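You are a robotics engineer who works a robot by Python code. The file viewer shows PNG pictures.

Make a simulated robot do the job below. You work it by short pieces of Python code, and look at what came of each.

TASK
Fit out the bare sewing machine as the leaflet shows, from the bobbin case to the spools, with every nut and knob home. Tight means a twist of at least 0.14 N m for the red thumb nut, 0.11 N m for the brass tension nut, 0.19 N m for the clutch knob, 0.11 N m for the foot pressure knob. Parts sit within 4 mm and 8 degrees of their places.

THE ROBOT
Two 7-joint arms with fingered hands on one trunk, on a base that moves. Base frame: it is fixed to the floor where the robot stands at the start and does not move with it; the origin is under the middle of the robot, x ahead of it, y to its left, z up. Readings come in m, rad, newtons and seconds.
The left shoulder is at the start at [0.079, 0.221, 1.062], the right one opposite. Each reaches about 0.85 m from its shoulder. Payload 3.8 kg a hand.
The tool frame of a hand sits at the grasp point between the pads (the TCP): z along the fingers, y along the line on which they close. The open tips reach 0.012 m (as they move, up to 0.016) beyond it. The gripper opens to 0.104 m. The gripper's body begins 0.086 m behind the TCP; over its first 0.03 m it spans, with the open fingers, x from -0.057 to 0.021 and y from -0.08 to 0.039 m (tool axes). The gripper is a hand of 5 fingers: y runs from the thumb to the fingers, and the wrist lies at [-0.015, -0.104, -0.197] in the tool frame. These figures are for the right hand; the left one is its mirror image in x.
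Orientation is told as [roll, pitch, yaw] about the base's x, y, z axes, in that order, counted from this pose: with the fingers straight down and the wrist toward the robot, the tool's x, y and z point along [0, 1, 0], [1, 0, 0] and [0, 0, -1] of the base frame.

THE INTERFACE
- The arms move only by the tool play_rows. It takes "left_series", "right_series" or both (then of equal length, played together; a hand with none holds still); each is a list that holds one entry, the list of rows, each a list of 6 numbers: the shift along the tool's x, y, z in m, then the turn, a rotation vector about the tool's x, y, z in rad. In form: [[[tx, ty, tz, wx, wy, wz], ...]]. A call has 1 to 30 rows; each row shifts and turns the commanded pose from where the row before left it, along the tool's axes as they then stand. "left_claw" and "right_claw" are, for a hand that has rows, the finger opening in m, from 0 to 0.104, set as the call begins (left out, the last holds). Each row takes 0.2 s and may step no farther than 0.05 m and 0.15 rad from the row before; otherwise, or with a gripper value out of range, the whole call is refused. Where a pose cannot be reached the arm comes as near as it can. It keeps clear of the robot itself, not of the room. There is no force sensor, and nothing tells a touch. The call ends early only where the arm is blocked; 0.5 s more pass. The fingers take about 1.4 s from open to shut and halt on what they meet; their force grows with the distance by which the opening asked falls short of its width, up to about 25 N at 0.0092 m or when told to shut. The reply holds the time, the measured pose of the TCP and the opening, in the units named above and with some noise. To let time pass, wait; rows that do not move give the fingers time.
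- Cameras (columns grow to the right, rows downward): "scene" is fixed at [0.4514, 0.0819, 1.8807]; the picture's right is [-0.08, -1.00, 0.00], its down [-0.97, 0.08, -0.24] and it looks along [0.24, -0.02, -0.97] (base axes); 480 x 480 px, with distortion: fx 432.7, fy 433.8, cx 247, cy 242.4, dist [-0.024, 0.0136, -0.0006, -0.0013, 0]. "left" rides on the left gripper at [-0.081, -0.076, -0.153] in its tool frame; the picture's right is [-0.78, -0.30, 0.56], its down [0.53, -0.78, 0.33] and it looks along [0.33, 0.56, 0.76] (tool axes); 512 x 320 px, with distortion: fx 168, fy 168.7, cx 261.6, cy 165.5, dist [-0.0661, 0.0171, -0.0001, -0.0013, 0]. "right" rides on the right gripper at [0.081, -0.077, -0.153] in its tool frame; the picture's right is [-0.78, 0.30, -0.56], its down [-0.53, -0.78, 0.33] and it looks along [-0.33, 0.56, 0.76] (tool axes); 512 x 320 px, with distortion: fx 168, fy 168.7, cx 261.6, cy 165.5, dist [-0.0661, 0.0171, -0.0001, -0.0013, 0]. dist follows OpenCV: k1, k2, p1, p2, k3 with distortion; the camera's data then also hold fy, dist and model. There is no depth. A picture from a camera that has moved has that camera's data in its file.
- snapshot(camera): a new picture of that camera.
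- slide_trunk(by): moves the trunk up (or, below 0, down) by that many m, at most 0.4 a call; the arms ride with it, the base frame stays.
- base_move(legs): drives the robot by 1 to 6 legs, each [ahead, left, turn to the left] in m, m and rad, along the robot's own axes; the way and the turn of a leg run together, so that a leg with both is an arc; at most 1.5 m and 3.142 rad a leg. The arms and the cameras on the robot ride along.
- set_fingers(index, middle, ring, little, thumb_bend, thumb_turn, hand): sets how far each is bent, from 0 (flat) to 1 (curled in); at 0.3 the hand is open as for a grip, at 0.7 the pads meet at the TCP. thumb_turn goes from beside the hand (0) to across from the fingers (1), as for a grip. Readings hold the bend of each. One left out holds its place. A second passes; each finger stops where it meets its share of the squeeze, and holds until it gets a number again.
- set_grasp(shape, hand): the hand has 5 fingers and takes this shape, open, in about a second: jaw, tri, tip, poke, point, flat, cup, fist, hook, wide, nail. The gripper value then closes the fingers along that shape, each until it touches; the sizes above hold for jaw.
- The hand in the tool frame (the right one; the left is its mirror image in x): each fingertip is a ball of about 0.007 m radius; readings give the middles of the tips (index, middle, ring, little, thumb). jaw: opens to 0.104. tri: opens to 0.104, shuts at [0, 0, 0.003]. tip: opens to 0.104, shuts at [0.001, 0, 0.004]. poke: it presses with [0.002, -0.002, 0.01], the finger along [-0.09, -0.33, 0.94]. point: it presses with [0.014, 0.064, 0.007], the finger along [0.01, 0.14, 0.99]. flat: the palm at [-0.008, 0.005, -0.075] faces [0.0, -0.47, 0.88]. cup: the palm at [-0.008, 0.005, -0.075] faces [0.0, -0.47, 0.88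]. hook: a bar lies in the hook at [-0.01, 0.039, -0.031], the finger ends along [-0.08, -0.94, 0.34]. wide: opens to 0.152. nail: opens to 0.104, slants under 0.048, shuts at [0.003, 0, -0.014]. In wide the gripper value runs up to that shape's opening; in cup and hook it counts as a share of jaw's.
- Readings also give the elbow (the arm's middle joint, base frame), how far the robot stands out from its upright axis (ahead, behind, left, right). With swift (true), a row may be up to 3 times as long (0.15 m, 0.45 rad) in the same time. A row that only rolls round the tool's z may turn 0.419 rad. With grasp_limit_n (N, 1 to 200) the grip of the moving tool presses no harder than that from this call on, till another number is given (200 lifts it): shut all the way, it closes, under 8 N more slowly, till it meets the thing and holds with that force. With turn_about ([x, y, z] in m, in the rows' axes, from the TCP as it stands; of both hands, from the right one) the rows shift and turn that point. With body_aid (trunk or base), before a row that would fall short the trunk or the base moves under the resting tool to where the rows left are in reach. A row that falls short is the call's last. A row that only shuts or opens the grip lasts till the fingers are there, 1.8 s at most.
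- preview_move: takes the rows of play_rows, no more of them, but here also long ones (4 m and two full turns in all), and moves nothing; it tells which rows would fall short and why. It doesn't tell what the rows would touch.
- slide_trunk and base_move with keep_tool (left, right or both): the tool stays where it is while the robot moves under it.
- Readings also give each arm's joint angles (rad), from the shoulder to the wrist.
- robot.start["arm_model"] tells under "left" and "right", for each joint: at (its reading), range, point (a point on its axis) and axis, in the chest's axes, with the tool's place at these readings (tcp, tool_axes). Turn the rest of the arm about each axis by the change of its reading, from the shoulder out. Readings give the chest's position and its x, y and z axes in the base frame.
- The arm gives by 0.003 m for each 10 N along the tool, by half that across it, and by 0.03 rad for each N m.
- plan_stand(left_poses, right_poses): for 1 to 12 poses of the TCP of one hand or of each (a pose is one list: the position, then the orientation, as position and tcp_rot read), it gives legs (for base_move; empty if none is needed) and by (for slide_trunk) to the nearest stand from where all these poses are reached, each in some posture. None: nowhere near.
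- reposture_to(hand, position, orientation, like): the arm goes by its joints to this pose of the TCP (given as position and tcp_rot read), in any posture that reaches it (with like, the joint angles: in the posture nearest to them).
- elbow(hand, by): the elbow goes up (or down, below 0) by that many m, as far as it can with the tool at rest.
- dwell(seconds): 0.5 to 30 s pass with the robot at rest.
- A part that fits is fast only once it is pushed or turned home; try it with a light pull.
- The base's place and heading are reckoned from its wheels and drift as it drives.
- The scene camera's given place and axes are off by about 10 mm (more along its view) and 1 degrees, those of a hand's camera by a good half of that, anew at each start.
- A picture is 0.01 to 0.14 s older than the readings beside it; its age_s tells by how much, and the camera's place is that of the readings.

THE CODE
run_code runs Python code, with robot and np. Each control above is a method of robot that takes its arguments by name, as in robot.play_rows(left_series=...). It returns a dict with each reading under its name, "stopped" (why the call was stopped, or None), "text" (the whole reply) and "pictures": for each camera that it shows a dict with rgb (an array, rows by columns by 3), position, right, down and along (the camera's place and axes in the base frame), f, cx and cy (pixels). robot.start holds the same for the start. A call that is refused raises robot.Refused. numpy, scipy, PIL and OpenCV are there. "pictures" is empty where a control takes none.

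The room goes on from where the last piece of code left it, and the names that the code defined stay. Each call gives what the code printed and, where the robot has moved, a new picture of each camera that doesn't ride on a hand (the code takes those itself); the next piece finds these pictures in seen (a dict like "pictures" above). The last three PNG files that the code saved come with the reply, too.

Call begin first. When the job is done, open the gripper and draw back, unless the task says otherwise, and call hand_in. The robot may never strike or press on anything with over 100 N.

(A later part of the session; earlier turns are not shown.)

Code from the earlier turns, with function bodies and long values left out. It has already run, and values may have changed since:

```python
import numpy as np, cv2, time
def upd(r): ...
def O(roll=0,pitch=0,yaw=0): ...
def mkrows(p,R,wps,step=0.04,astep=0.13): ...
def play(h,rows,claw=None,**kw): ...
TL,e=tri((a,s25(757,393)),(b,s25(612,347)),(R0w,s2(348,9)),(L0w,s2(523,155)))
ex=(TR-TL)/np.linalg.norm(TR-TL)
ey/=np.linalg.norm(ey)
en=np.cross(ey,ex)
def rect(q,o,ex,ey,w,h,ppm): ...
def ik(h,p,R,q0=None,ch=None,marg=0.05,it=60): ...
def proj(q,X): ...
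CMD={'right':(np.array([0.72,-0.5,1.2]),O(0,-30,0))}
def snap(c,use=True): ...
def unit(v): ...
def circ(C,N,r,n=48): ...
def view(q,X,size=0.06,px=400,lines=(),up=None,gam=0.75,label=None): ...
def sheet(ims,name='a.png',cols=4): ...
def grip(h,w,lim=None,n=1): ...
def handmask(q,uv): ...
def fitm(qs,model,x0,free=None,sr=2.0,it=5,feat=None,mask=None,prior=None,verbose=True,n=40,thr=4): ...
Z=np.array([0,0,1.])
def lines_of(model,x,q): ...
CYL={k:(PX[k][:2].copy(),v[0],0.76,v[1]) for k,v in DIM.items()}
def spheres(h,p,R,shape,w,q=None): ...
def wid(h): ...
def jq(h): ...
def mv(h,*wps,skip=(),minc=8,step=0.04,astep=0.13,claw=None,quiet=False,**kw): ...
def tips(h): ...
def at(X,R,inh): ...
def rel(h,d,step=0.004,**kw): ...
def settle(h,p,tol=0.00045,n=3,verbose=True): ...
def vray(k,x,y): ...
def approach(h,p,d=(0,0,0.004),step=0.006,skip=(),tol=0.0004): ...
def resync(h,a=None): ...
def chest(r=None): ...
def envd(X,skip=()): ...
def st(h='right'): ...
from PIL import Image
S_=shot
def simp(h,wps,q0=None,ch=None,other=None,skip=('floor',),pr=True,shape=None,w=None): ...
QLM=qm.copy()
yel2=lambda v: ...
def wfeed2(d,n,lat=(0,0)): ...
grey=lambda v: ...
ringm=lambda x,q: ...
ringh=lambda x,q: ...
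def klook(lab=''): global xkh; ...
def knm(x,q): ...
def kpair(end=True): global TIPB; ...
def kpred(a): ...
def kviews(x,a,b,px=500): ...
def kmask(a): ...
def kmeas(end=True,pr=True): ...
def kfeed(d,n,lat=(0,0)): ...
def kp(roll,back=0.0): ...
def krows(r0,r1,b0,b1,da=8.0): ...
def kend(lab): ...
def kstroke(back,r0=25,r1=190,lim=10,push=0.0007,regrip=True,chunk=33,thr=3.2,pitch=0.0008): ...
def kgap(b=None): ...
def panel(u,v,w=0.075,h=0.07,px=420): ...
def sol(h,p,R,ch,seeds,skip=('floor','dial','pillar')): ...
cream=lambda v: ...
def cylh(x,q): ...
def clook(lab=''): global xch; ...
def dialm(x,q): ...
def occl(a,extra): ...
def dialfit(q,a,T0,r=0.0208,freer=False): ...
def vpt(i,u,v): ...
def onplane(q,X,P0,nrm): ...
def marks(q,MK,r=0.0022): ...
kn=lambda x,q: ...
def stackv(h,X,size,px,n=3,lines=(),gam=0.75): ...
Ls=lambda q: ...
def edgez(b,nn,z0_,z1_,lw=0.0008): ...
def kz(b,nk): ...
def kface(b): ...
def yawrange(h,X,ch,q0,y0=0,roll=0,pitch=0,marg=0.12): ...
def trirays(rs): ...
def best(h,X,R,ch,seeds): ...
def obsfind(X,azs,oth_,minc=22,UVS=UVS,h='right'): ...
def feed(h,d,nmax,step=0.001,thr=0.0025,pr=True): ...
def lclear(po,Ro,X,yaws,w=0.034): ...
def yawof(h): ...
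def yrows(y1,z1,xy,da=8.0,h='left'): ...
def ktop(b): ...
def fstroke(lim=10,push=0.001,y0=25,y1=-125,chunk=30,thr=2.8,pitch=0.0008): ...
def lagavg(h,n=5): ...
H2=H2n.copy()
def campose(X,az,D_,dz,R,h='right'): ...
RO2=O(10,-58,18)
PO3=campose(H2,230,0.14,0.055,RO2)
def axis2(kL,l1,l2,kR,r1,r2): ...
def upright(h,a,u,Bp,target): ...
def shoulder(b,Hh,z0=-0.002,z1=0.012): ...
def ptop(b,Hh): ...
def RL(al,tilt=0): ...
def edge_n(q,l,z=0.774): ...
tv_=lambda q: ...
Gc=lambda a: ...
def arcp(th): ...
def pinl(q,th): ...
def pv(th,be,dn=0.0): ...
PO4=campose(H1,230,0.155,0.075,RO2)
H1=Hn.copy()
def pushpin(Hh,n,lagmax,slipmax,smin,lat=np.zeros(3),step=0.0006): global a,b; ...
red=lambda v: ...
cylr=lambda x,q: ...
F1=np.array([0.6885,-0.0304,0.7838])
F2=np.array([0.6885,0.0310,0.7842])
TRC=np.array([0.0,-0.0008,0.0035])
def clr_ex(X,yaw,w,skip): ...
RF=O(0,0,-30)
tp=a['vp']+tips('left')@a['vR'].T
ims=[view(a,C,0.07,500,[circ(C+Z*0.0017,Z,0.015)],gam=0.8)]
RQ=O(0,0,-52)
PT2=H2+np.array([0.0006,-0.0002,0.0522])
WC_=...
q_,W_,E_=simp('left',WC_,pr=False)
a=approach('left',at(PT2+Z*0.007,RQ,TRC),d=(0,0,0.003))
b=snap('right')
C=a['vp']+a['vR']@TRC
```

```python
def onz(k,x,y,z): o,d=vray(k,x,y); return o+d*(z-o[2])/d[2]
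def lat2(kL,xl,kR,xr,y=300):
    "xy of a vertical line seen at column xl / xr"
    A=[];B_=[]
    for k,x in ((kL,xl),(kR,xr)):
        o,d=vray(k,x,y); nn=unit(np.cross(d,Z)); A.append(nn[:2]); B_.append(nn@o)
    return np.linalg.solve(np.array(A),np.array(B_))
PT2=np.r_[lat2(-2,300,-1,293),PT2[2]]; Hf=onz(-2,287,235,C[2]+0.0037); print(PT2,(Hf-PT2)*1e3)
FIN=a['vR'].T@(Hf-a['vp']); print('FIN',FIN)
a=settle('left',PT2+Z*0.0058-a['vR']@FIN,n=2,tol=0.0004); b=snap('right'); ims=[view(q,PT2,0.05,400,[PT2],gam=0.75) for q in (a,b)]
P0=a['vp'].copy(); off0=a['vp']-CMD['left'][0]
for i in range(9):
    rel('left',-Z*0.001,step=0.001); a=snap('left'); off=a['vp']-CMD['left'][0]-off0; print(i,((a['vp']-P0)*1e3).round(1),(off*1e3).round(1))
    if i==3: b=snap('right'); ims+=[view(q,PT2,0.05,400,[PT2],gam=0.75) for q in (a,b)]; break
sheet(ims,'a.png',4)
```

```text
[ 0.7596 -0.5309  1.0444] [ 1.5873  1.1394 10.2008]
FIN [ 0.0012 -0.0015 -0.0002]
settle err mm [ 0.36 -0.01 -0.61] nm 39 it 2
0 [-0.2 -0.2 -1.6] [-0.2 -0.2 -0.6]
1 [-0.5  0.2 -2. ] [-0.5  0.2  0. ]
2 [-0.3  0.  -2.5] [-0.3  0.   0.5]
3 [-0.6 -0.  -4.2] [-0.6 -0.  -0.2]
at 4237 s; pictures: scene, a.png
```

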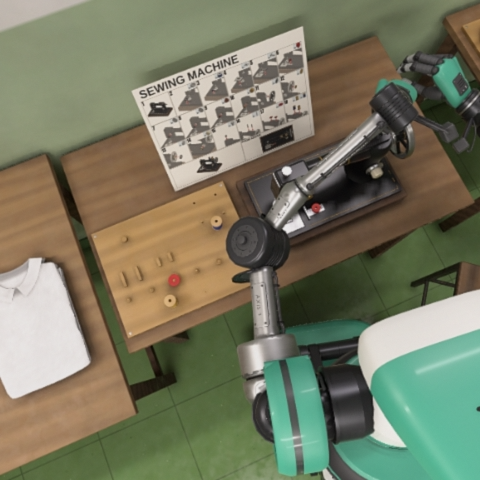

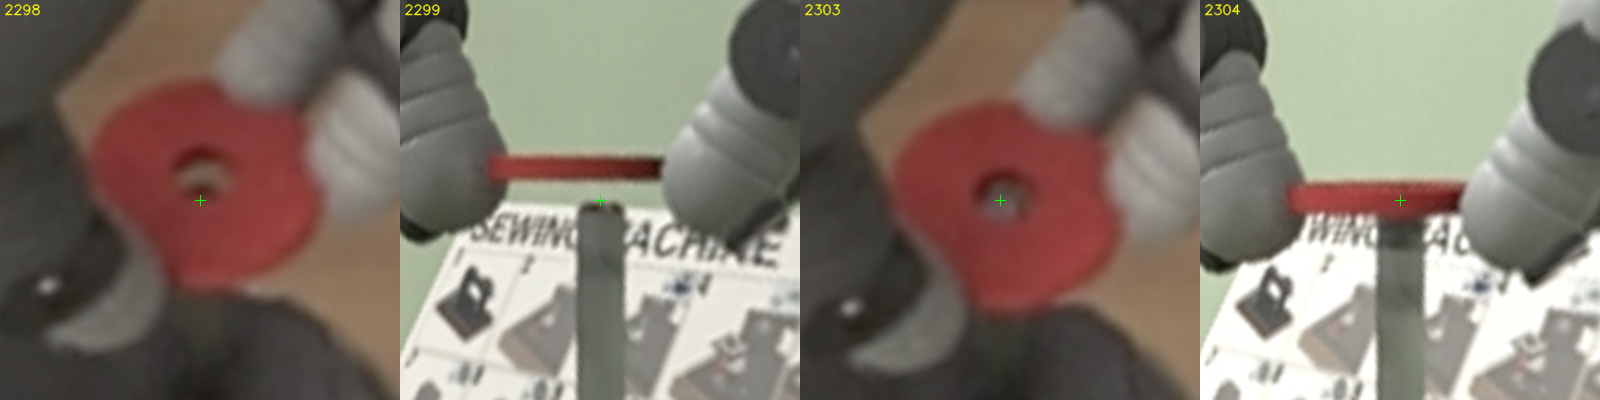

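```python
def slide_down(PT,Hh,inh,ztarget,y0,y1,dz=0.004,thr=0.002):
    a=snap('left'); X=a['vp']+a['vR']@inh; z0=X[2]; n=int(np.ceil((z0-ztarget)/dz)); offs=a['vp']-CMD['left'][0]; offz=offs[2]
    for i in range(1,n+1):
        z=z0+(ztarget-z0)*i/n; s=np.clip((PT[2]-z)/(PT[2]-Hh[2]),0,1); R=O(0,0,y0+(y1-y0)*i/n); tgt=np.r_[(PT+(Hh-PT)*s)[:2],z]
        wp=(tgt-R@inh-np.r_[offs[:2],offz],R); play('left',mkrows(*CMD['left'],[wp],0.0015)); CMD['left']=wp
        a=snap('left'); X=a['vp']+a['vR']@inh; e=X-tgt; offs[:2]+=0.5*e[:2]; print('%.1f'%((X[2]-Hh[2])*1e3),(e*1e3).round(1),round(wid('left')*1e3,1),a['nm'])
        if e[2]>thr: print('blocked'); break
    return a
a=slide_down(PT2,H2,FIN,H2[2]+0.016,-52,-38); b=snap('right')
sheet([view(q,H2+Z*0.02,0.08,600,[[H2,PT2]],gam=0.75) for q in (a,b)],'a.png',2)
```

```text
50.5 [ 0.5  0.3 -0.1] 19.9 37
46.3 [ 1.2  0.5 -0.4] 19.9 39
42.1 [-0.3  0.  -0.8] 19.9 38
38.0 [ 0.1  0.2 -1.1] 20.0 35
34.7 [-0.7 -0.2 -0.5] 20.0 35
31.0 [-0.8 -0.8 -0.4] 20.0 38
27.0 [ 0.5  0.  -0.5] 20.4 37
22.5 [ 0.3 -0.1 -1.2] 20.2 32
19.0 [ 0.8  0.2 -0.9] 20.2 32
15.4 [-1.1  0.2 -0.6] 20.2 26
at 4247 s; pictures: scene, a.png
```

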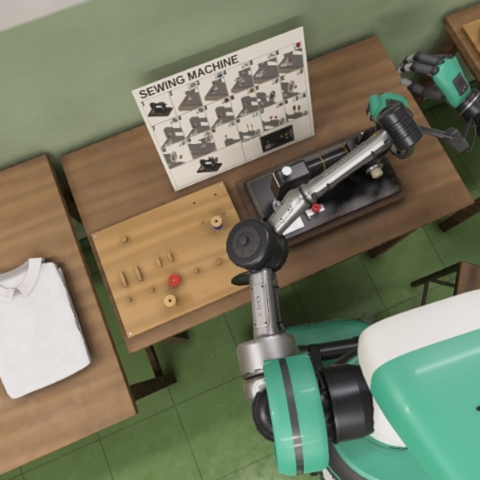

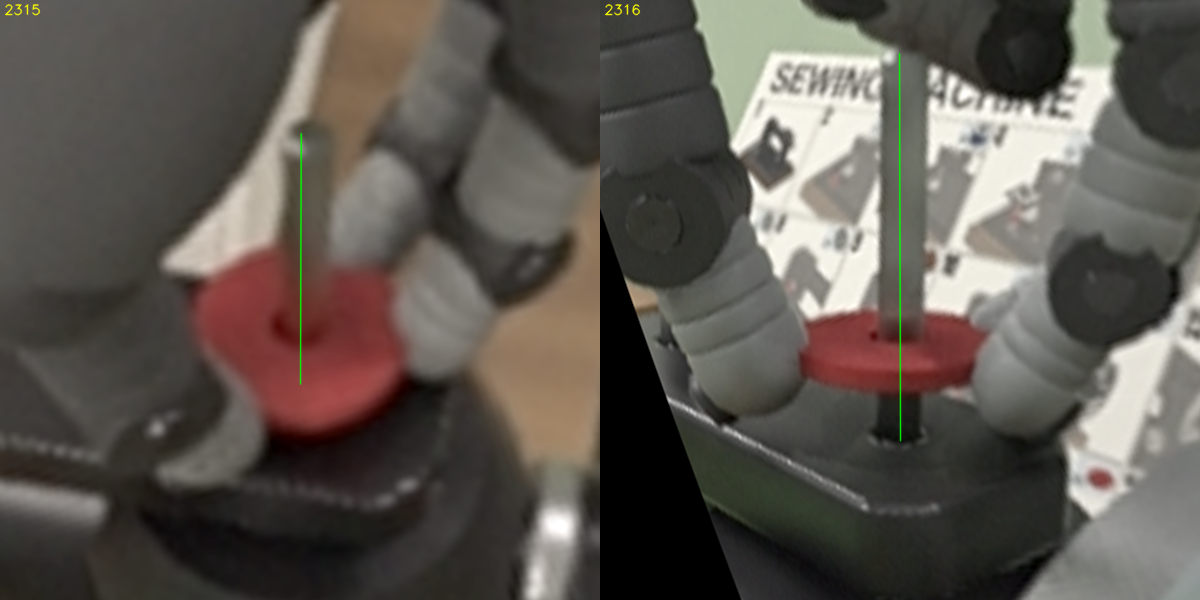

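```python
P0=a['vp'].copy(); off0=a['vp']-CMD['left'][0]
for i in range(4):
    rel('left',-Z*0.001,step=0.001); a=snap('left'); off=a['vp']-CMD['left'][0]-off0; print(((a['vp']-P0)*1e3).round(1),(off*1e3).round(1))
    if off[2]>0.0013: break
grip('left',0.033,5,4); b=snap('right'); ims=[view(b,H2+Z*0.01,0.06,500,gam=0.75)]; grip('left',0.036,200,1)
rel('left',Z*0.07,step=0.006); b=snap('right'); a=snap('left'); ims+=[view(q,H2+Z*0.01,0.06,500,gam=0.75) for q in (b,a)]; sheet(ims,'a.png',3)
```

```text
[ 0.2  0.2 -1.7] [ 0.2  0.2 -0.7]
[ 0.5  0.1 -2.3] [ 0.5  0.1 -0.3]
[-0.  -0.4 -2.8] [-0.  -0.4  0.2]
[ 0.1 -0.4 -3. ] [ 0.1 -0.4  1. ]
at 4255 s; pictures: scene, a.png
```

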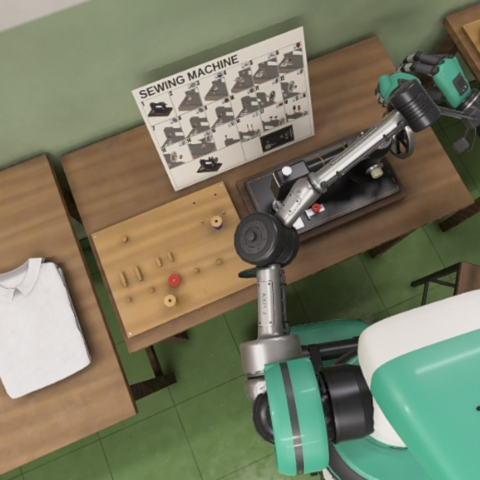

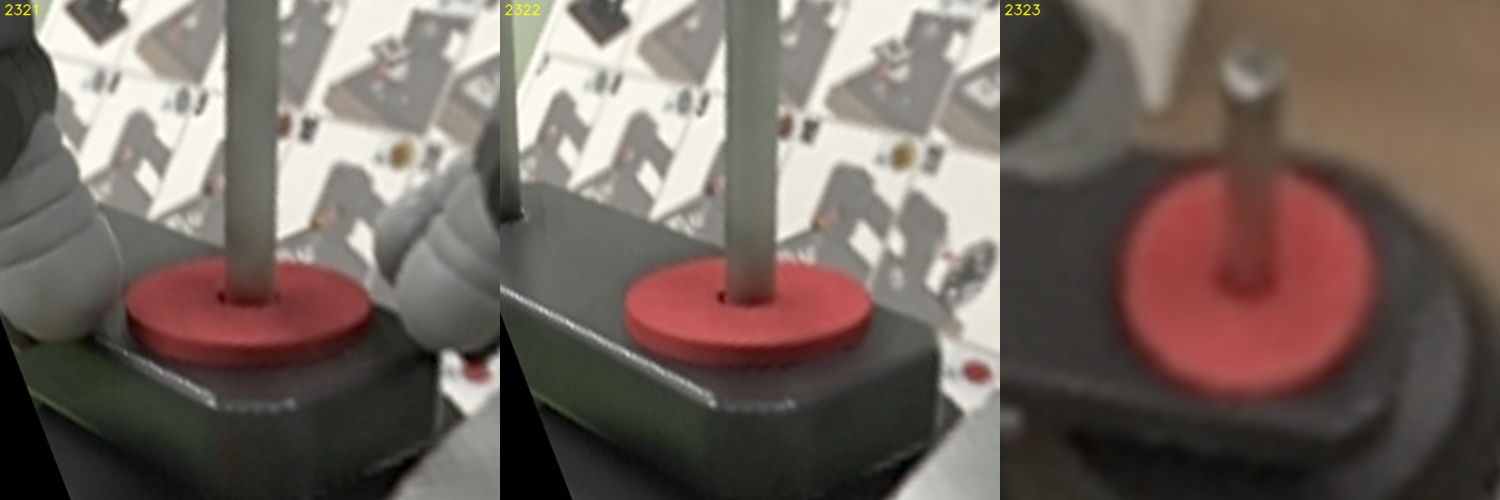

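```python
resync('left')
for y in (-100,-80,10,25,40): print(y,clr_ex(F2,y,0.042,('felt2','board','table','floor')))
RF=O(0,0,20)
WB=[(np.array([0.76,-0.45,1.10]),O(0,0,-40)),(np.array([0.76,-0.20,1.10]),O(0,0,-30)),(np.array([0.72,0.0,0.95]),O(0,0,0)),(at(F2+Z*0.06,RF,TRC),RF),(at(F2+Z*0.02,RF,TRC),RF)]
q_,W_,E_=simp('left',WB); assert E_<1e-3 and W_[0]>5
mv('left',*WB,minc=5); grip('left',0.040,200); a=snap('left'); print(a['nm'],(a['vp']-CMD['left'][0])*1e3)
xf=fitm([a],cylr,np.r_[F2+Z*0.0019,0.015,0.0036],free=[0,1],feat=red); 
sheet([view(a,F2,0.07,600,lines_of(cylr,xf,a),gam=0.8)],'a.png',1)
```

```text
-100 [(15, 'disc1', 'thumb'), (32, 'railC', 'thumb')]
-80 [(15, 'disc1', 'thumb'), (20, 'yellow', 'thumb')]
10 [(2, 'railC', 'mid'), (2, 'railD', 'index')]
25 [(3, 'railC', 'index'), (10, 'railD', 'index')]
40 [(3, 'railC', 'index'), (11, 'yellow', 'little')]
[ 0.76 -0.45  1.1 ] [  0.   0. -40.] e 0.0000 dq 0.06 [ 1.69  0.23 -0.88  1.5   0.98 -1.72  0.59] elb [ 0.63 -0.11  1.1 ] (22, 'pinM2') chest 118 other 999
[ 0.76 -0.2   1.1 ] [  0.   0. -30.] e 0.0000 dq 0.06 [ 1.43  0.88 -0.53  1.98  1.23 -1.84  0.53] elb [0.59 0.08 1.06] (49, 'pinM1') chest 148 other 999
[0.72 0.   0.95] [0. 0. 0.] e 0.0002 dq 0.28 [ 0.88  2.11 -0.71  2.36  1.38 -0.85  0.92] elb [0.35 0.19 1.22] (115, 'footM') chest 167 other 999
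[0.689 0.031 0.848] [ 0.  0. 20.] e 0.0000 dq 0.12 [ 0.79  2.05 -0.99  2.46  0.82 -0.92  1.59] elb [0.37 0.2  1.21] (38, 'yellow') chest 202 other 999
[0.689 0.031 0.808] [ 0.  0. 20.] e 0.0000 dq 0.06 [ 0.74  1.96 -1.07  2.42  0.65 -0.92  1.68] elb [0.39 0.2  1.18] (9, 'felt2') chest 203 other 999
mv left (10.8, 'felt2', 'thumb') (81.4, 'index', 'index')
0 [ 0.4337 -0.3857 -1.094 ]
fit [0.6894 0.031  0.7861 0.015  0.0036] n 51 med px 0.22
at 4261 s; pictures: scene, a.png
```

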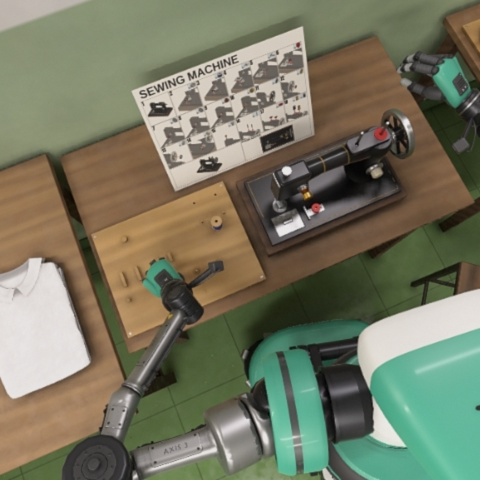

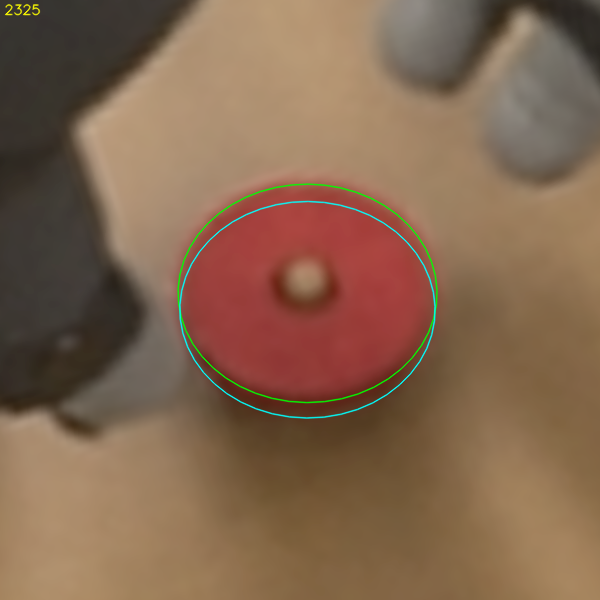

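```python
F2=np.array([0.6891,0.0310,0.7848]); grip('left',0.037,200)
a=approach('left',at(F2,RF,TRC),d=(0,0,0.004),step=0.005)
grip('left',0.0,5); grip('left',0.0,5,2); a=snap('left'); print(wid('left'),tips('left')[[0,1,4]].round(4).tolist()); ims=[view(a,F2,0.07,400,gam=0.8)]
rel('left',Z*0.010,step=0.002); rel('left',Z*0.02,step=0.004); a=snap('left'); C=a['vp']+a['vR']@TRC; ims.append(view(a,C,0.07,400,[circ(C+Z*0.0017,Z,0.015)],gam=0.8)); print(wid('left'),tips('left')[[0,1,4]].round(4).tolist())
sheet(ims,'a.png',2)
assert wid('left')>0.016
CYL.pop('felt2',None); PT1=H1+Z*0.0522; RQ=O(0,0,-50)
WC_=[(np.array([0.70,0.02,0.88]),RF),(np.array([0.72,0.0,0.95]),O(0,0,0)),(np.array([0.76,-0.20,1.10]),O(0,0,-35)),(np.array([0.76,-0.44,1.10]),RQ),(at(PT1+Z*0.018,RQ,TRC),RQ)]
mv('left',*WC_,minc=5,step=0.02,astep=0.08)
mv('right',(PO4+Z*0.01,RO2),(PO4,RO2),minc=18)
a=approach('left',at(PT1+Z*0.007,RQ,TRC),d=(0,0,0.003)); b=snap('right'); C=a['vp']+a['vR']@TRC
sheet([view(q,PT1,0.06,600,[[H1,PT1],circ(C+Z*0.0017,Z,0.015)],gam=0.75) for q in (a,b)],'b.png',2)
```

```text
settle err mm [ 0.68 -0.27 -0.88] nm 0 it 2
0.0225 [[-0.0092, 0.0182, 0.0045], [0.0093, 0.0193, 0.0038], [-0.0007, -0.0198, 0.0024]]
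0.0226 [[-0.0092, 0.0182, 0.0045], [0.0093, 0.0193, 0.0038], [-0.0007, -0.0198, 0.0024]]
mv left (14.4, 'pinM1', 'thumb') (123.3, 'index', 'index')
mv right (26.8, 'wheelM', 'thumb') (75.9, 'index', 'index')
settle err mm [-0.23 -0.02  0.26] nm 44 it 1
at 4280 s; pictures: scene, a.png, b.png
```

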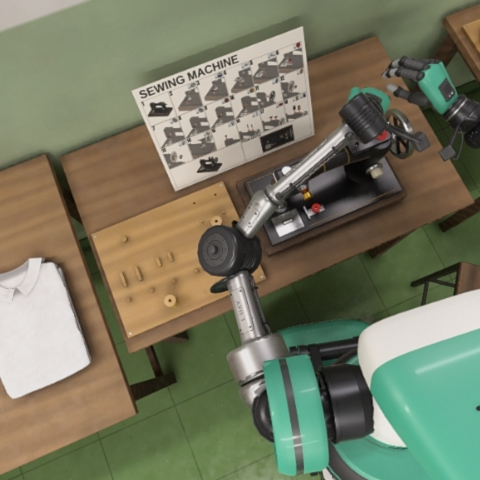

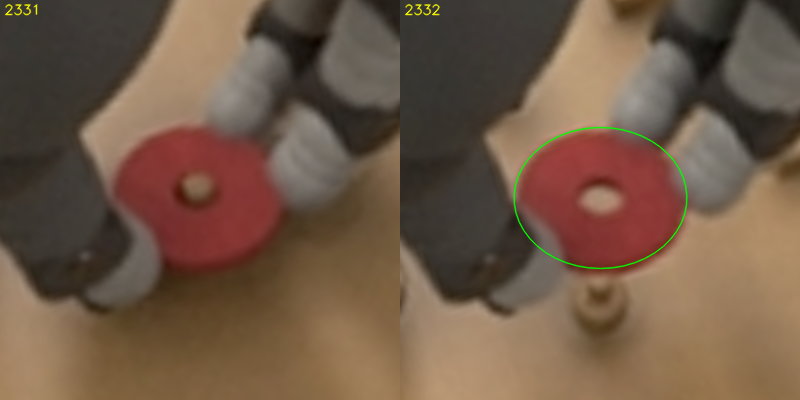

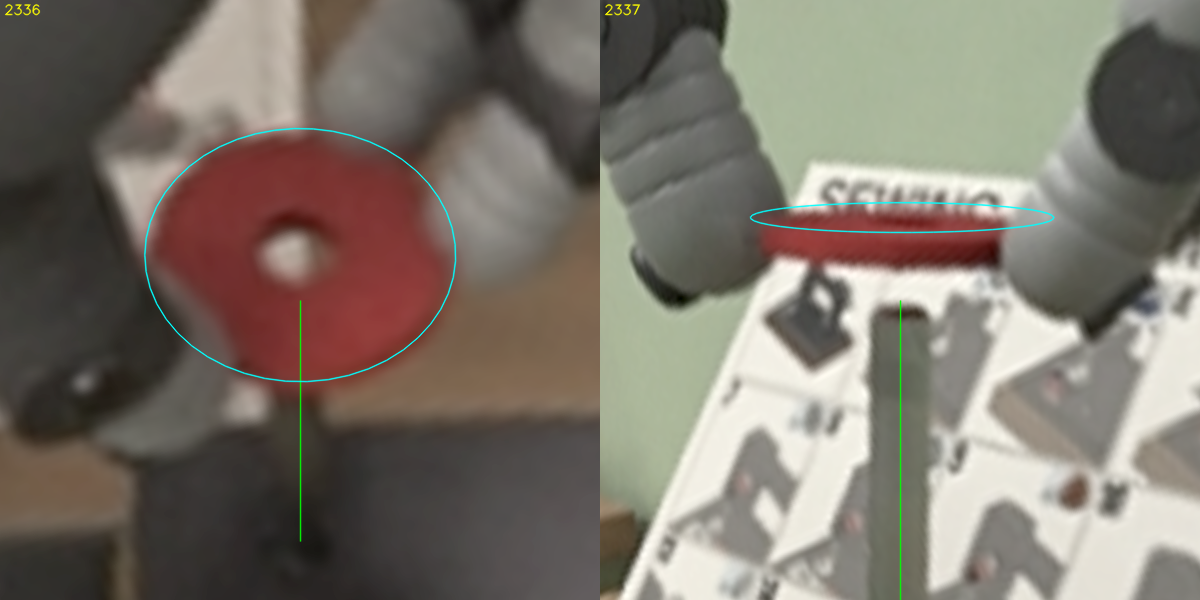

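```python
PT1=np.r_[lat2(-2,298,-1,299),PT1[2]-0.001]; Hf=onz(-2,298,249,C[2]+0.0011); print(PT1,(Hf-PT1)*1e3)
FIN=a['vR'].T@(Hf-a['vp']); print('FIN',FIN)
a=settle('left',PT1+Z*0.0058-a['vR']@FIN,n=2,tol=0.0004); b=snap('right'); ims=[view(q,PT1,0.05,400,[PT1],gam=0.75) for q in (a,b)]
P0=a['vp'].copy(); off0=a['vp']-CMD['left'][0]
for i in range(5):
    rel('left',-Z*0.001,step=0.001); a=snap('left'); off=a['vp']-CMD['left'][0]-off0; print(i,((a['vp']-P0)*1e3).round(1),(off*1e3).round(1))
    if off[2]>0.0014 or (a['vp']-P0)[2]<-0.0038: break
b=snap('right'); ims+=[view(q,PT1,0.05,400,[PT1],gam=0.75) for q in (a,b)]
sheet(ims,'a.png',4)
```

```text
[ 0.7606 -0.4707  1.0436] [ 0.6277 -0.0328  8.843 ]
FIN [ 0.0004 -0.0006  0.0024]
settle err mm [ 0.22  0.01 -0.37] nm 44 it 2
0 [-0.3  0.  -0.2] [-0.3  0.   0.8]
1 [ 0.5 -0.3 -1.9] [ 0.5 -0.3  0.1]
2 [ 0.2 -0.2 -2.9] [ 0.2 -0.2  0.1]
3 [ 0.2  0.1 -3.7] [0.2 0.1 0.3]
4 [ 0.6 -0.3 -5.5] [ 0.6 -0.3 -0.5]
at 4284 s; pictures: scene, a.png
```

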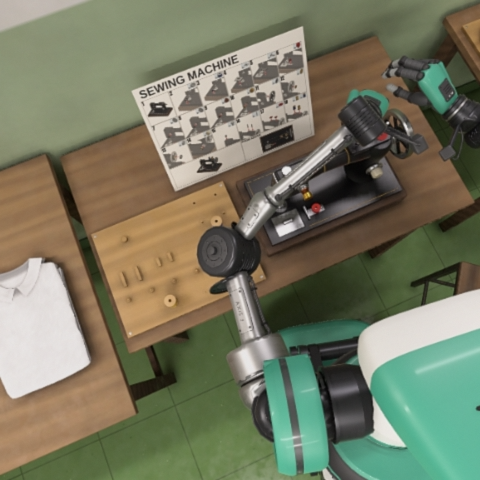

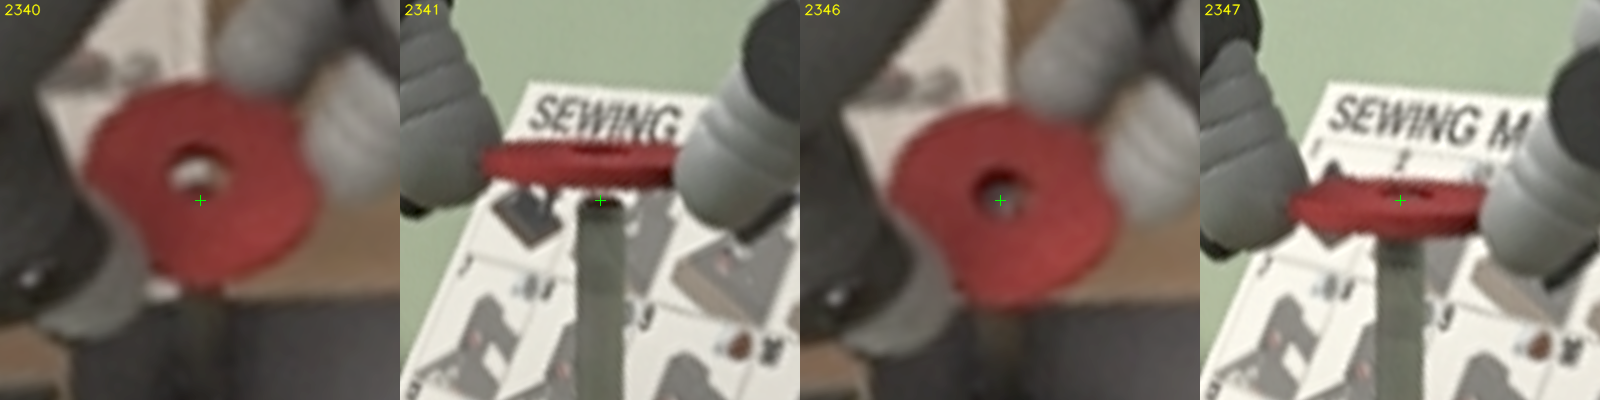

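```python
a=slide_down(PT1,H1,FIN,H1[2]+0.0108,-50,-33,dz=0.0045)
grip('left',0.033,5,4); grip('left',0.036,200,1)
rel('left',Z*0.07,step=0.006); b=snap('right'); a=snap('left'); sheet([view(q,H1+Z*0.01,0.06,500,gam=0.75) for q in (b,a)],'a.png',2)
im=rect(b,TL+ex*0.20+ey*0.13,ex,ey,0.225,0.17,5000); Image.fromarray(im).save('b.png')
```

```text
47.1 [ 0.4  0.1 -0.7] 22.5 42
44.0 [-0.8  0.4  0.4] 22.5 40
39.9 [-0.2  0.   0.3] 22.5 38
35.8 [-0.1 -0.5  0.3] 22.5 38
31.3 [ 0.4  0.1 -0. ] 22.5 35
27.5 [ 0.5 -0.4  0.2] 22.5 34
23.4 [-0.2  0.1  0.2] 22.5 35
18.6 [-0.4 -0.4 -0.4] 22.5 31
14.6 [-0.8  0.1 -0.3] 22.5 27
10.7 [-0.2  0.5 -0.1] 22.5 23
at 4299 s; pictures: scene, a.png, b.png
```

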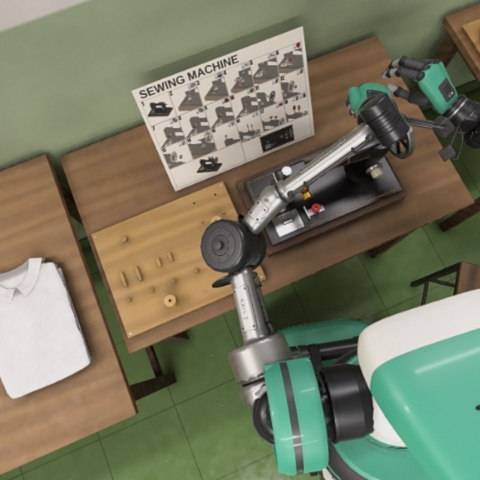

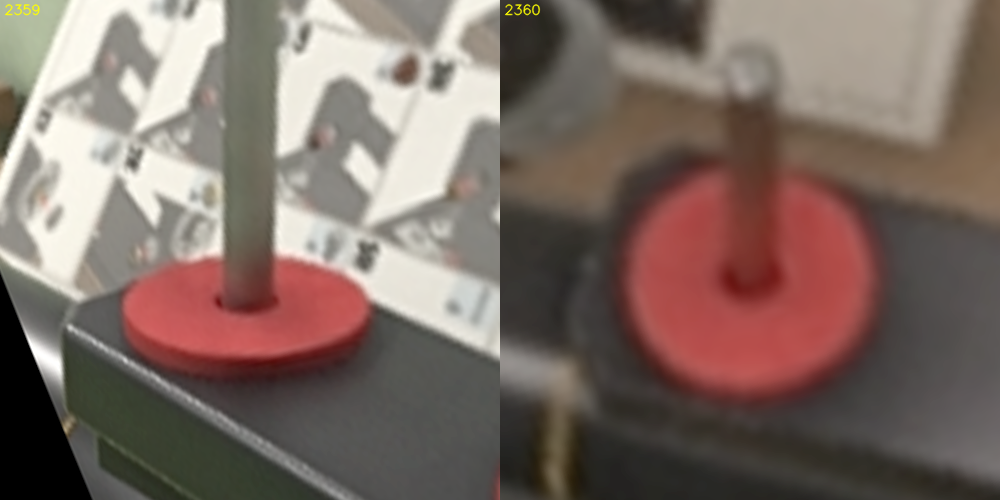

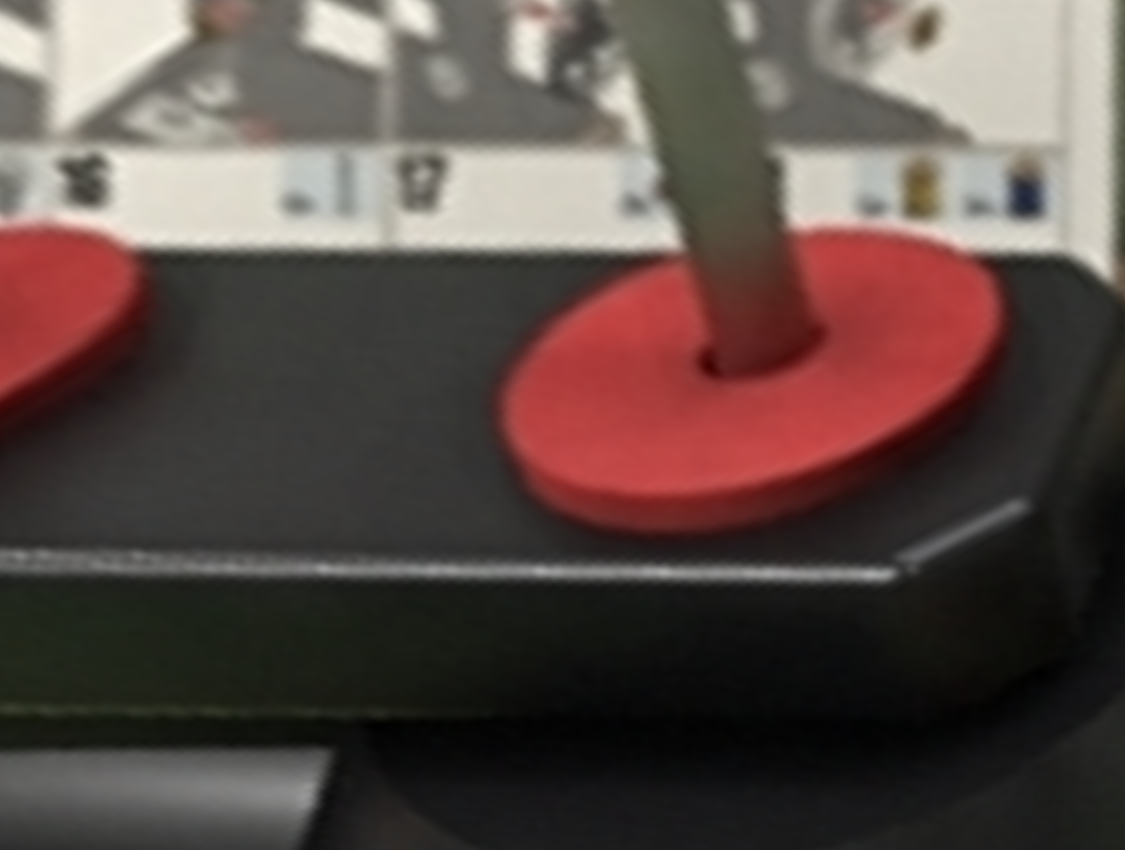

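```python
Pn=TL+ex*0.385+ey*0.20; sc=[]
for i in range(1,2362):
    try: q=S_(i)
    except Exception: continue
    if q.get('cam') not in('left','right') or q.get('nm',0)<30: continue
    v=Pn-q['position']; d=np.linalg.norm(v); uv=proj(q,Pn[None])[0]
    if v@q['along']>0 and 30<uv[0]<480 and 20<uv[1]<300 and handmask(q,uv[None])[0] and i<400: sc.append((d/max(0.1,abs(unit(v)@en))**0.5,i))
sc.sort(); print(sc[:4])
sheet([rect(S_(i),TL+ex*0.275+ey*0.155,ex,ey,0.15,0.14,4000)[:560,:600] for d,i in sc[:2]],'b.png',2)
resync('left'); RF=O(0,0,-30); YS_=np.array([0.6389,0.0555,0.8145]); grip('left',0.048,200)
WB=[(np.array([0.76,-0.42,1.10]),O(0,0,-35)),(np.array([0.76,-0.20,1.10]),O(0,0,-35)),(np.array([0.70,0.0,0.95]),O(0,0,-40)),(YS_+Z*0.03,O(0,0,-75))]
q_,W_,E_=simp('left',WB+[(YS_+Z*0.03,RF),(YS_-Z*0.006,RF)],skip=('floor','yellow')); assert E_<1e-3
mv('left',*WB,minc=8); qs=[snap('left')]; mv('left',(YS_+Z*0.03,RF),minc=8,quiet=True); qs.append(snap('left')); print([q['nm'] for q in qs])
sheet([view(q,YS_,0.06,500,[YS_,circ(YS_,Z,0.0143)],gam=0.8) for q in qs],'a.png',2)
```

```text
[(np.float64(0.36239605354861204), 20), (np.float64(0.3624908808258214), 18), (np.float64(0.36715784683051433), 17), (np.float64(0.3720763638872357), 19)]
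[ 0.76 -0.42  1.1 ] [  0.   0. -35.] e 0.0000 dq 0.04 [ 1.73  0.34 -0.95  1.59  1.05 -1.72  0.7 ] elb [ 0.63 -0.08  1.11] (26, 'pinM1') chest 142 other 999
[ 0.76 -0.2   1.1 ] [  0.   0. -35.] e 0.0000 dq 0.06 [ 1.5   0.96 -0.64  1.95  1.34 -1.73  0.47] elb [0.58 0.09 1.08] (69, 'pinM1') chest 155 other 999
[0.7  0.   0.95] [  0.   0. -40.] e 0.0000 dq 0.14 [ 1.13  2.09 -0.96  2.21  2.02 -0.8  -0.32] elb [0.33 0.2  1.19] (115, 'footM') chest 179 other 999
[0.639 0.056 0.844] [  0.   0. -75.] e 0.0000 dq 0.15 [ 1.3   2.05 -1.45  2.03  2.31 -0.98 -1.38] elb [0.32 0.21 1.15] (59, 'board') chest 277 other 999
[0.639 0.056 0.844] [  0.   0. -30.] e 0.0000 dq 0.13 [ 0.96  2.3  -1.33  2.33  2.06 -0.33 -0.51] elb [0.29 0.18 1.23] (56, 'disc1') chest 248 other 999
[0.639 0.056 0.808] [  0.   0. -30.] e 0.0000 dq 0.06 [ 0.88  2.22 -1.37  2.3   2.   -0.21 -0.48] elb [0.32 0.19 1.22] (24, 'board') chest 254 other 999
mv left (23.0, 'yellow', 'index') (84.8, 'index', 'index')
[131, 48]
at 4306 s; pictures: scene, b.png, a.png
```

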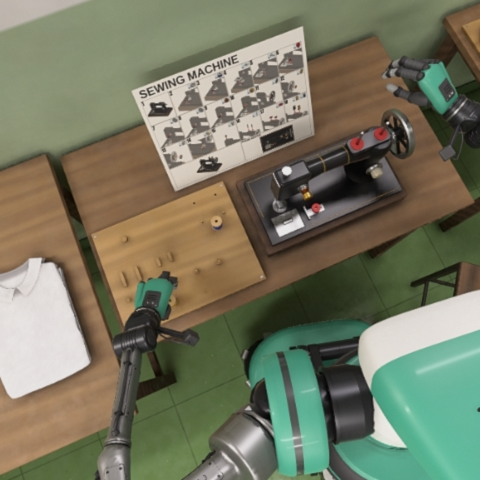

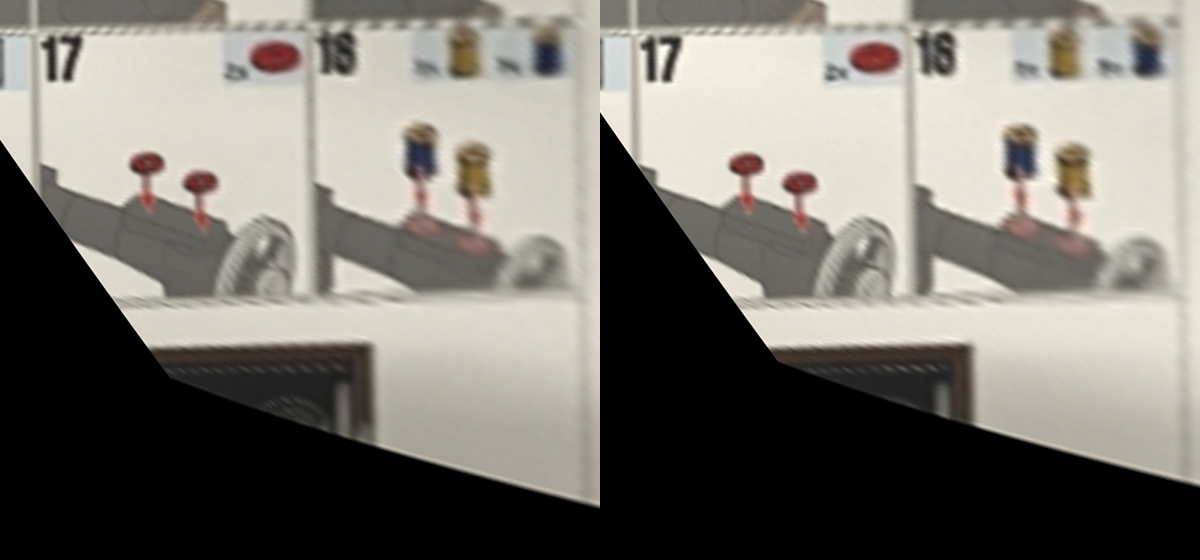

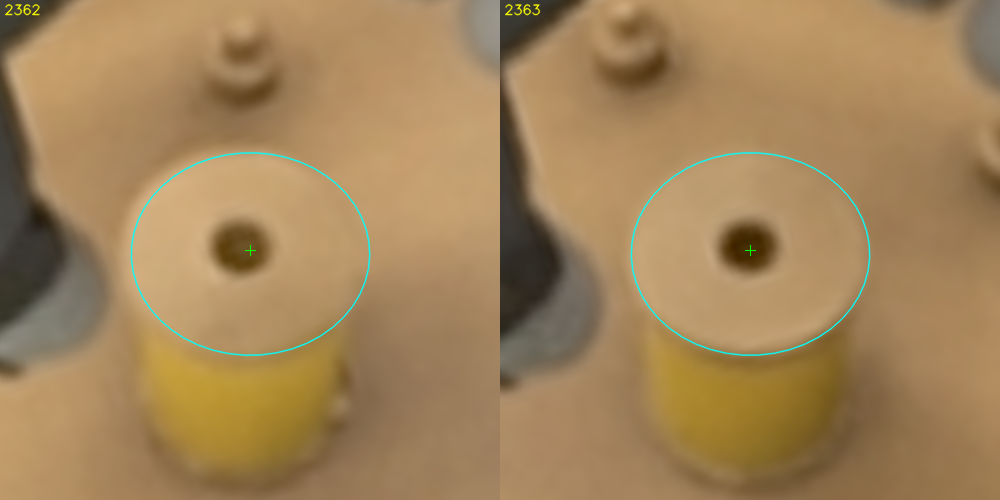

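```python
X,rr=trirays([vray(-2,240,246),vray(-1,247,246)]); X0=onz(-1,247,246,0.8145); print(X,rr,X0)
YT=np.r_[(X[:2]+X0[:2])/2,0.8145]; grip('left',0.042,200)
a=approach('left',at(YT-Z*0.009,RF,TRC),d=(0,0,0.004),step=0.005); ims=[view(a,YT-Z*0.01,0.07,400,[YT],gam=0.8)]
grip('left',0.0,8); grip('left',0.0,8,2); a=snap('left'); print(wid('left'),tips('left')[[0,1,4]].round(4).tolist()); ims.append(view(a,YT-Z*0.01,0.07,400,[YT],gam=0.8))
rel('left',Z*0.014,step=0.002); rel('left',Z*0.02,step=0.004); a=snap('left'); C=a['vp']+a['vR']@TRC; ims.append(view(a,C,0.07,400,[C+Z*0.009,circ(C-Z*0.031,Z,0.0143)],gam=0.8)); print(wid('left'),tips('left')[[0,1,4]].round(4).tolist())
sheet(ims,'a.png',3)
```

```text
[0.64   0.0562 0.8138] [0.27, 0.27] [0.6393 0.056  0.8145]
settle err mm [-0.36  0.49  0.04] nm 32 it 2
0.0204 [[-0.0081, 0.0147, 0.0041], [0.0081, 0.0147, 0.0044], [-0.0011, -0.0211, 0.0029]]
0.0197 [[-0.0082, 0.0145, 0.0042], [0.0089, 0.0139, 0.0041], [-0.0011, -0.0211, 0.0029]]
at 4316 s; pictures: scene, a.png
```

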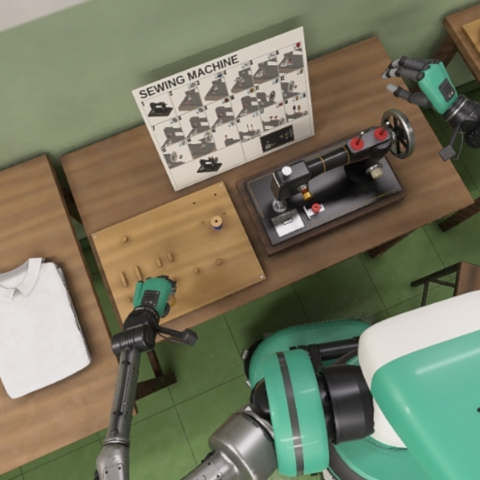

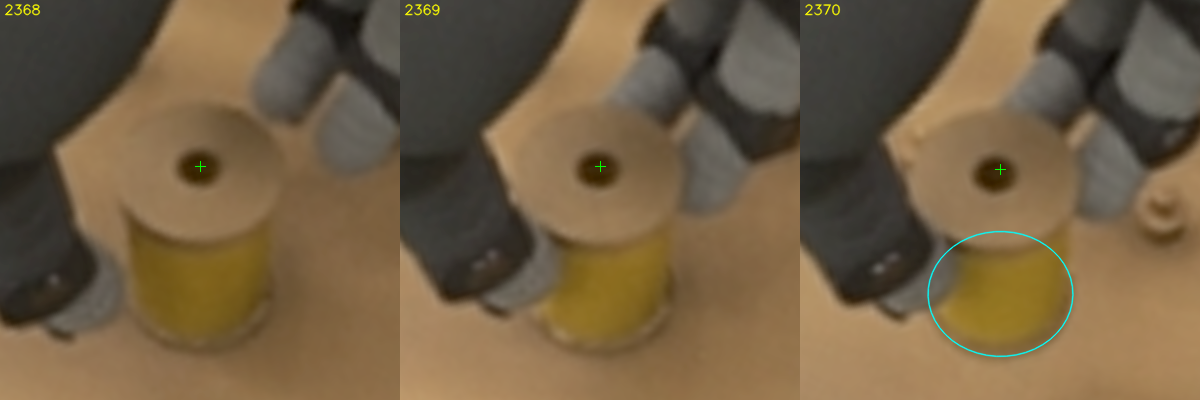

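```python
CYL.pop('yellow',None); RQ=O(0,0,-58); SB=TRC+np.array([0,0,0.031])
mv('right',(PO3+Z*0.02,RO2),(PO3,RO2),minc=18,quiet=True)
WC_=[(np.array([0.66,0.04,0.90]),RF),(np.array([0.72,0.0,0.98]),O(0,0,-35)),(np.array([0.76,-0.20,1.125]),O(0,0,-40)),(np.array([0.76,-0.52,1.125]),RQ),(at(PT2+Z*0.016,RQ,SB),RQ)]
q_,W_,E_=simp('left',WC_); assert E_<1e-3 and W_[0]>8
mv('left',*WC_,minc=8,step=0.02,astep=0.08); a=approach('left',at(PT2+Z*0.006,RQ,SB),d=(0,0,0.003)); b=snap('right'); C=a['vp']+a['vR']@SB
sheet([view(q,PT2+Z*0.018,0.08,720,[[H2,PT2],circ(C,Z,0.0143),circ(C+Z*0.04,Z,0.0143)],gam=0.75) for q in (a,b)],'a.png',2)
```

```text
[0.66 0.04 0.9 ] [  0.   0. -30.] e 0.0000 dq 0.05 [ 1.    2.32 -1.14  2.34  2.06 -0.49 -0.35] elb [0.29 0.18 1.23] (67, 'disc1') chest 244 other 999
[0.72 0.   0.98] [  0.   0. -35.] e 0.0000 dq 0.07 [ 0.91  2.13 -0.73  2.16  2.09 -0.77 -0.22] elb [0.34 0.19 1.22] (124, 'disc1') chest 247 other 999
[ 0.76  -0.2    1.125] [  0.   0. -40.] e 0.0000 dq 0.14 [ 0.03  2.3   0.5   1.88  2.24 -0.93  0.17] elb [0.45 0.11 1.3 ] (132, 'footM') chest 162 other 999
[ 0.76  -0.52   1.125] [  0.   0. -58.] e 0.2155 dq 0.36 [-1.1   2.52  1.83  1.44  1.47 -1.25  0.59] elb [ 0.61 -0.    1.18] (100, 'pinM1') chest 124 other 999
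[ 0.76  -0.532  1.095] [  0.   0. -58.] e 0.2193 dq 0.60 [-0.74  2.52  1.22  1.54  1.79 -0.87  0.61] elb [0.58 0.01 1.25] (109, 'pinM1') chest 156 other 999
Traceback (most recent call last):
  File "code892", line 5, in <module>
    q_,W_,E_=simp('left',WC_); assert E_<1e-3 and W_[0]>8
                                      ^^^^^^^^^^^^^^^^^^^
AssertionError
at 4317 s; pictures: scene
```

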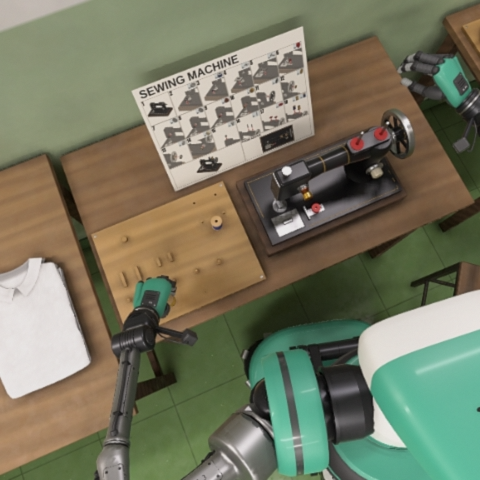

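```python
WA=[(np.array([0.66,0.045,0.88]),RF),(np.array([0.82,0.02,0.90]),O(0,0,-30))]
WC_=[(np.array([0.82,-0.10,1.02]),O(0,0,-35)),(np.array([0.78,-0.22,1.125]),O(0,0,-45)),(np.array([0.76,-0.52,1.125]),RQ),(at(PT2+Z*0.016,RQ,SB),RQ)]
q_,W_,E_=simp('left',WA+WC_)
mv('left',*WA,minc=8,step=0.02,astep=0.08); st('left')
if jq('left')[1]>1.4: upd(robot.elbow(hand='left',by=-0.1)); st('left')
q_,W_,E_=simp('left',WC_); assert E_<1e-3 and W_[0]>8 and q_[1]<1.0
mv('left',*WC_,minc=8,step=0.02,astep=0.08); a=approach('left',at(PT2+Z*0.006,RQ,SB),d=(0,0,0.003)); b=snap('right'); C=a['vp']+a['vR']@SB
sheet([view(q,PT2+Z*0.018,0.08,720,[[H2,PT2],circ(C,Z,0.0143),circ(C+Z*0.04,Z,0.0143)],gam=0.75) for q in (a,b)],'a.png',2)
```

```text
[0.66  0.045 0.88 ] [  0.   0. -30.] e 0.0000 dq 0.05 [ 0.98  2.29 -1.19  2.32  2.03 -0.44 -0.37] elb [0.29 0.18 1.23] (64, 'disc1') chest 249 other 999
[0.82 0.02 0.9 ] [  0.   0. -30.] e 0.0000 dq 0.10 [ 0.7   1.7  -0.6   1.82  1.72 -0.81 -0.1 ] elb [0.43 0.2  1.13] (90, 'railC') chest 257 other 999
[ 0.82 -0.1   1.02] [  0.   0. -35.] e 0.0000 dq 0.09 [ 1.11  1.18 -0.44  1.85  1.37 -1.48  0.14] elb [0.52 0.15 1.05] (127, 'railD') chest 263 other 999
[ 0.78  -0.22   1.125] [  0.   0. -45.] e 0.0000 dq 0.05 [ 1.54  0.8  -0.59  1.77  1.33 -1.79  0.25] elb [0.6  0.05 1.08] (120, 'footM') chest 198 other 999
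[ 0.76  -0.52   1.125] [  0.   0. -58.] e 0.0000 dq 0.08 [ 1.82  0.03 -0.9   1.13  1.12 -1.57  0.23] elb [ 0.62 -0.17  1.14] (67, 'pinM1') chest 108 other 999
[ 0.76  -0.532  1.095] [  0.   0. -58.] e 0.0000 dq 0.03 [ 1.76  0.02 -0.93  1.15  1.1  -1.53  0.25] elb [ 0.62 -0.17  1.12] (38, 'pinM2') chest 110 other 999
mv left (68.3, 'disc1', 'mid') (578.5, 'cam', 'cam')
[0.819 0.021 0.899] [ -0.1  -0.1 -29.7] [ 0.69  1.72 -0.6   1.83  1.74 -0.79 -0.1 ] elb [0.43 0.2  1.14] [(114, 'railD', 'thumb'), (115, 'board', 'index')] 1.1084
[0.819 0.021 0.904] [  0.1  -0.4 -29.7] [ 2.6   1.69 -2.34  1.83  1.55 -1.   -0.08] elb [0.43 0.2  1.08] [(118, 'railD', 'thumb'), (119, 'board', 'index')] 1.108
[ 0.82 -0.1   1.02] [  0.   0. -35.] e 0.0000 dq 0.05 [ 2.67  1.33 -2.24  1.85  1.72 -1.08  0.15] elb [0.49 0.17 1.16] (130, 'railD') chest 257 other 999
[ 0.78  -0.22   1.125] [  0.   0. -45.] e 0.0000 dq 0.04 [ 2.71  1.   -2.08  1.77  1.98 -1.15  0.2 ] elb [0.52 0.11 1.24] (120, 'footM') chest 184 other 999
[ 0.76  -0.52   1.125] [  0.   0. -58.] e 0.0000 dq 0.08 [ 2.42  0.14 -1.9   1.13  2.12 -1.04  0.2 ] elb [ 0.57 -0.13  1.27] (67, 'pinM1') chest 56 other 999
[ 0.76  -0.532  1.095] [  0.   0. -58.] e 0.0000 dq 0.03 [ 2.39  0.12 -1.92  1.16  2.09 -0.97  0.24] elb [ 0.58 -0.14  1.26] (38, 'pinM2') chest 57 other 999
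mv left (40.1, 'pinM2', 'thumb') (76.1, 'index', 'palm')
settle err mm [-0.25 -0.15 -0.06] nm 49 it 0
at 4334 s; pictures: scene, a.png
```

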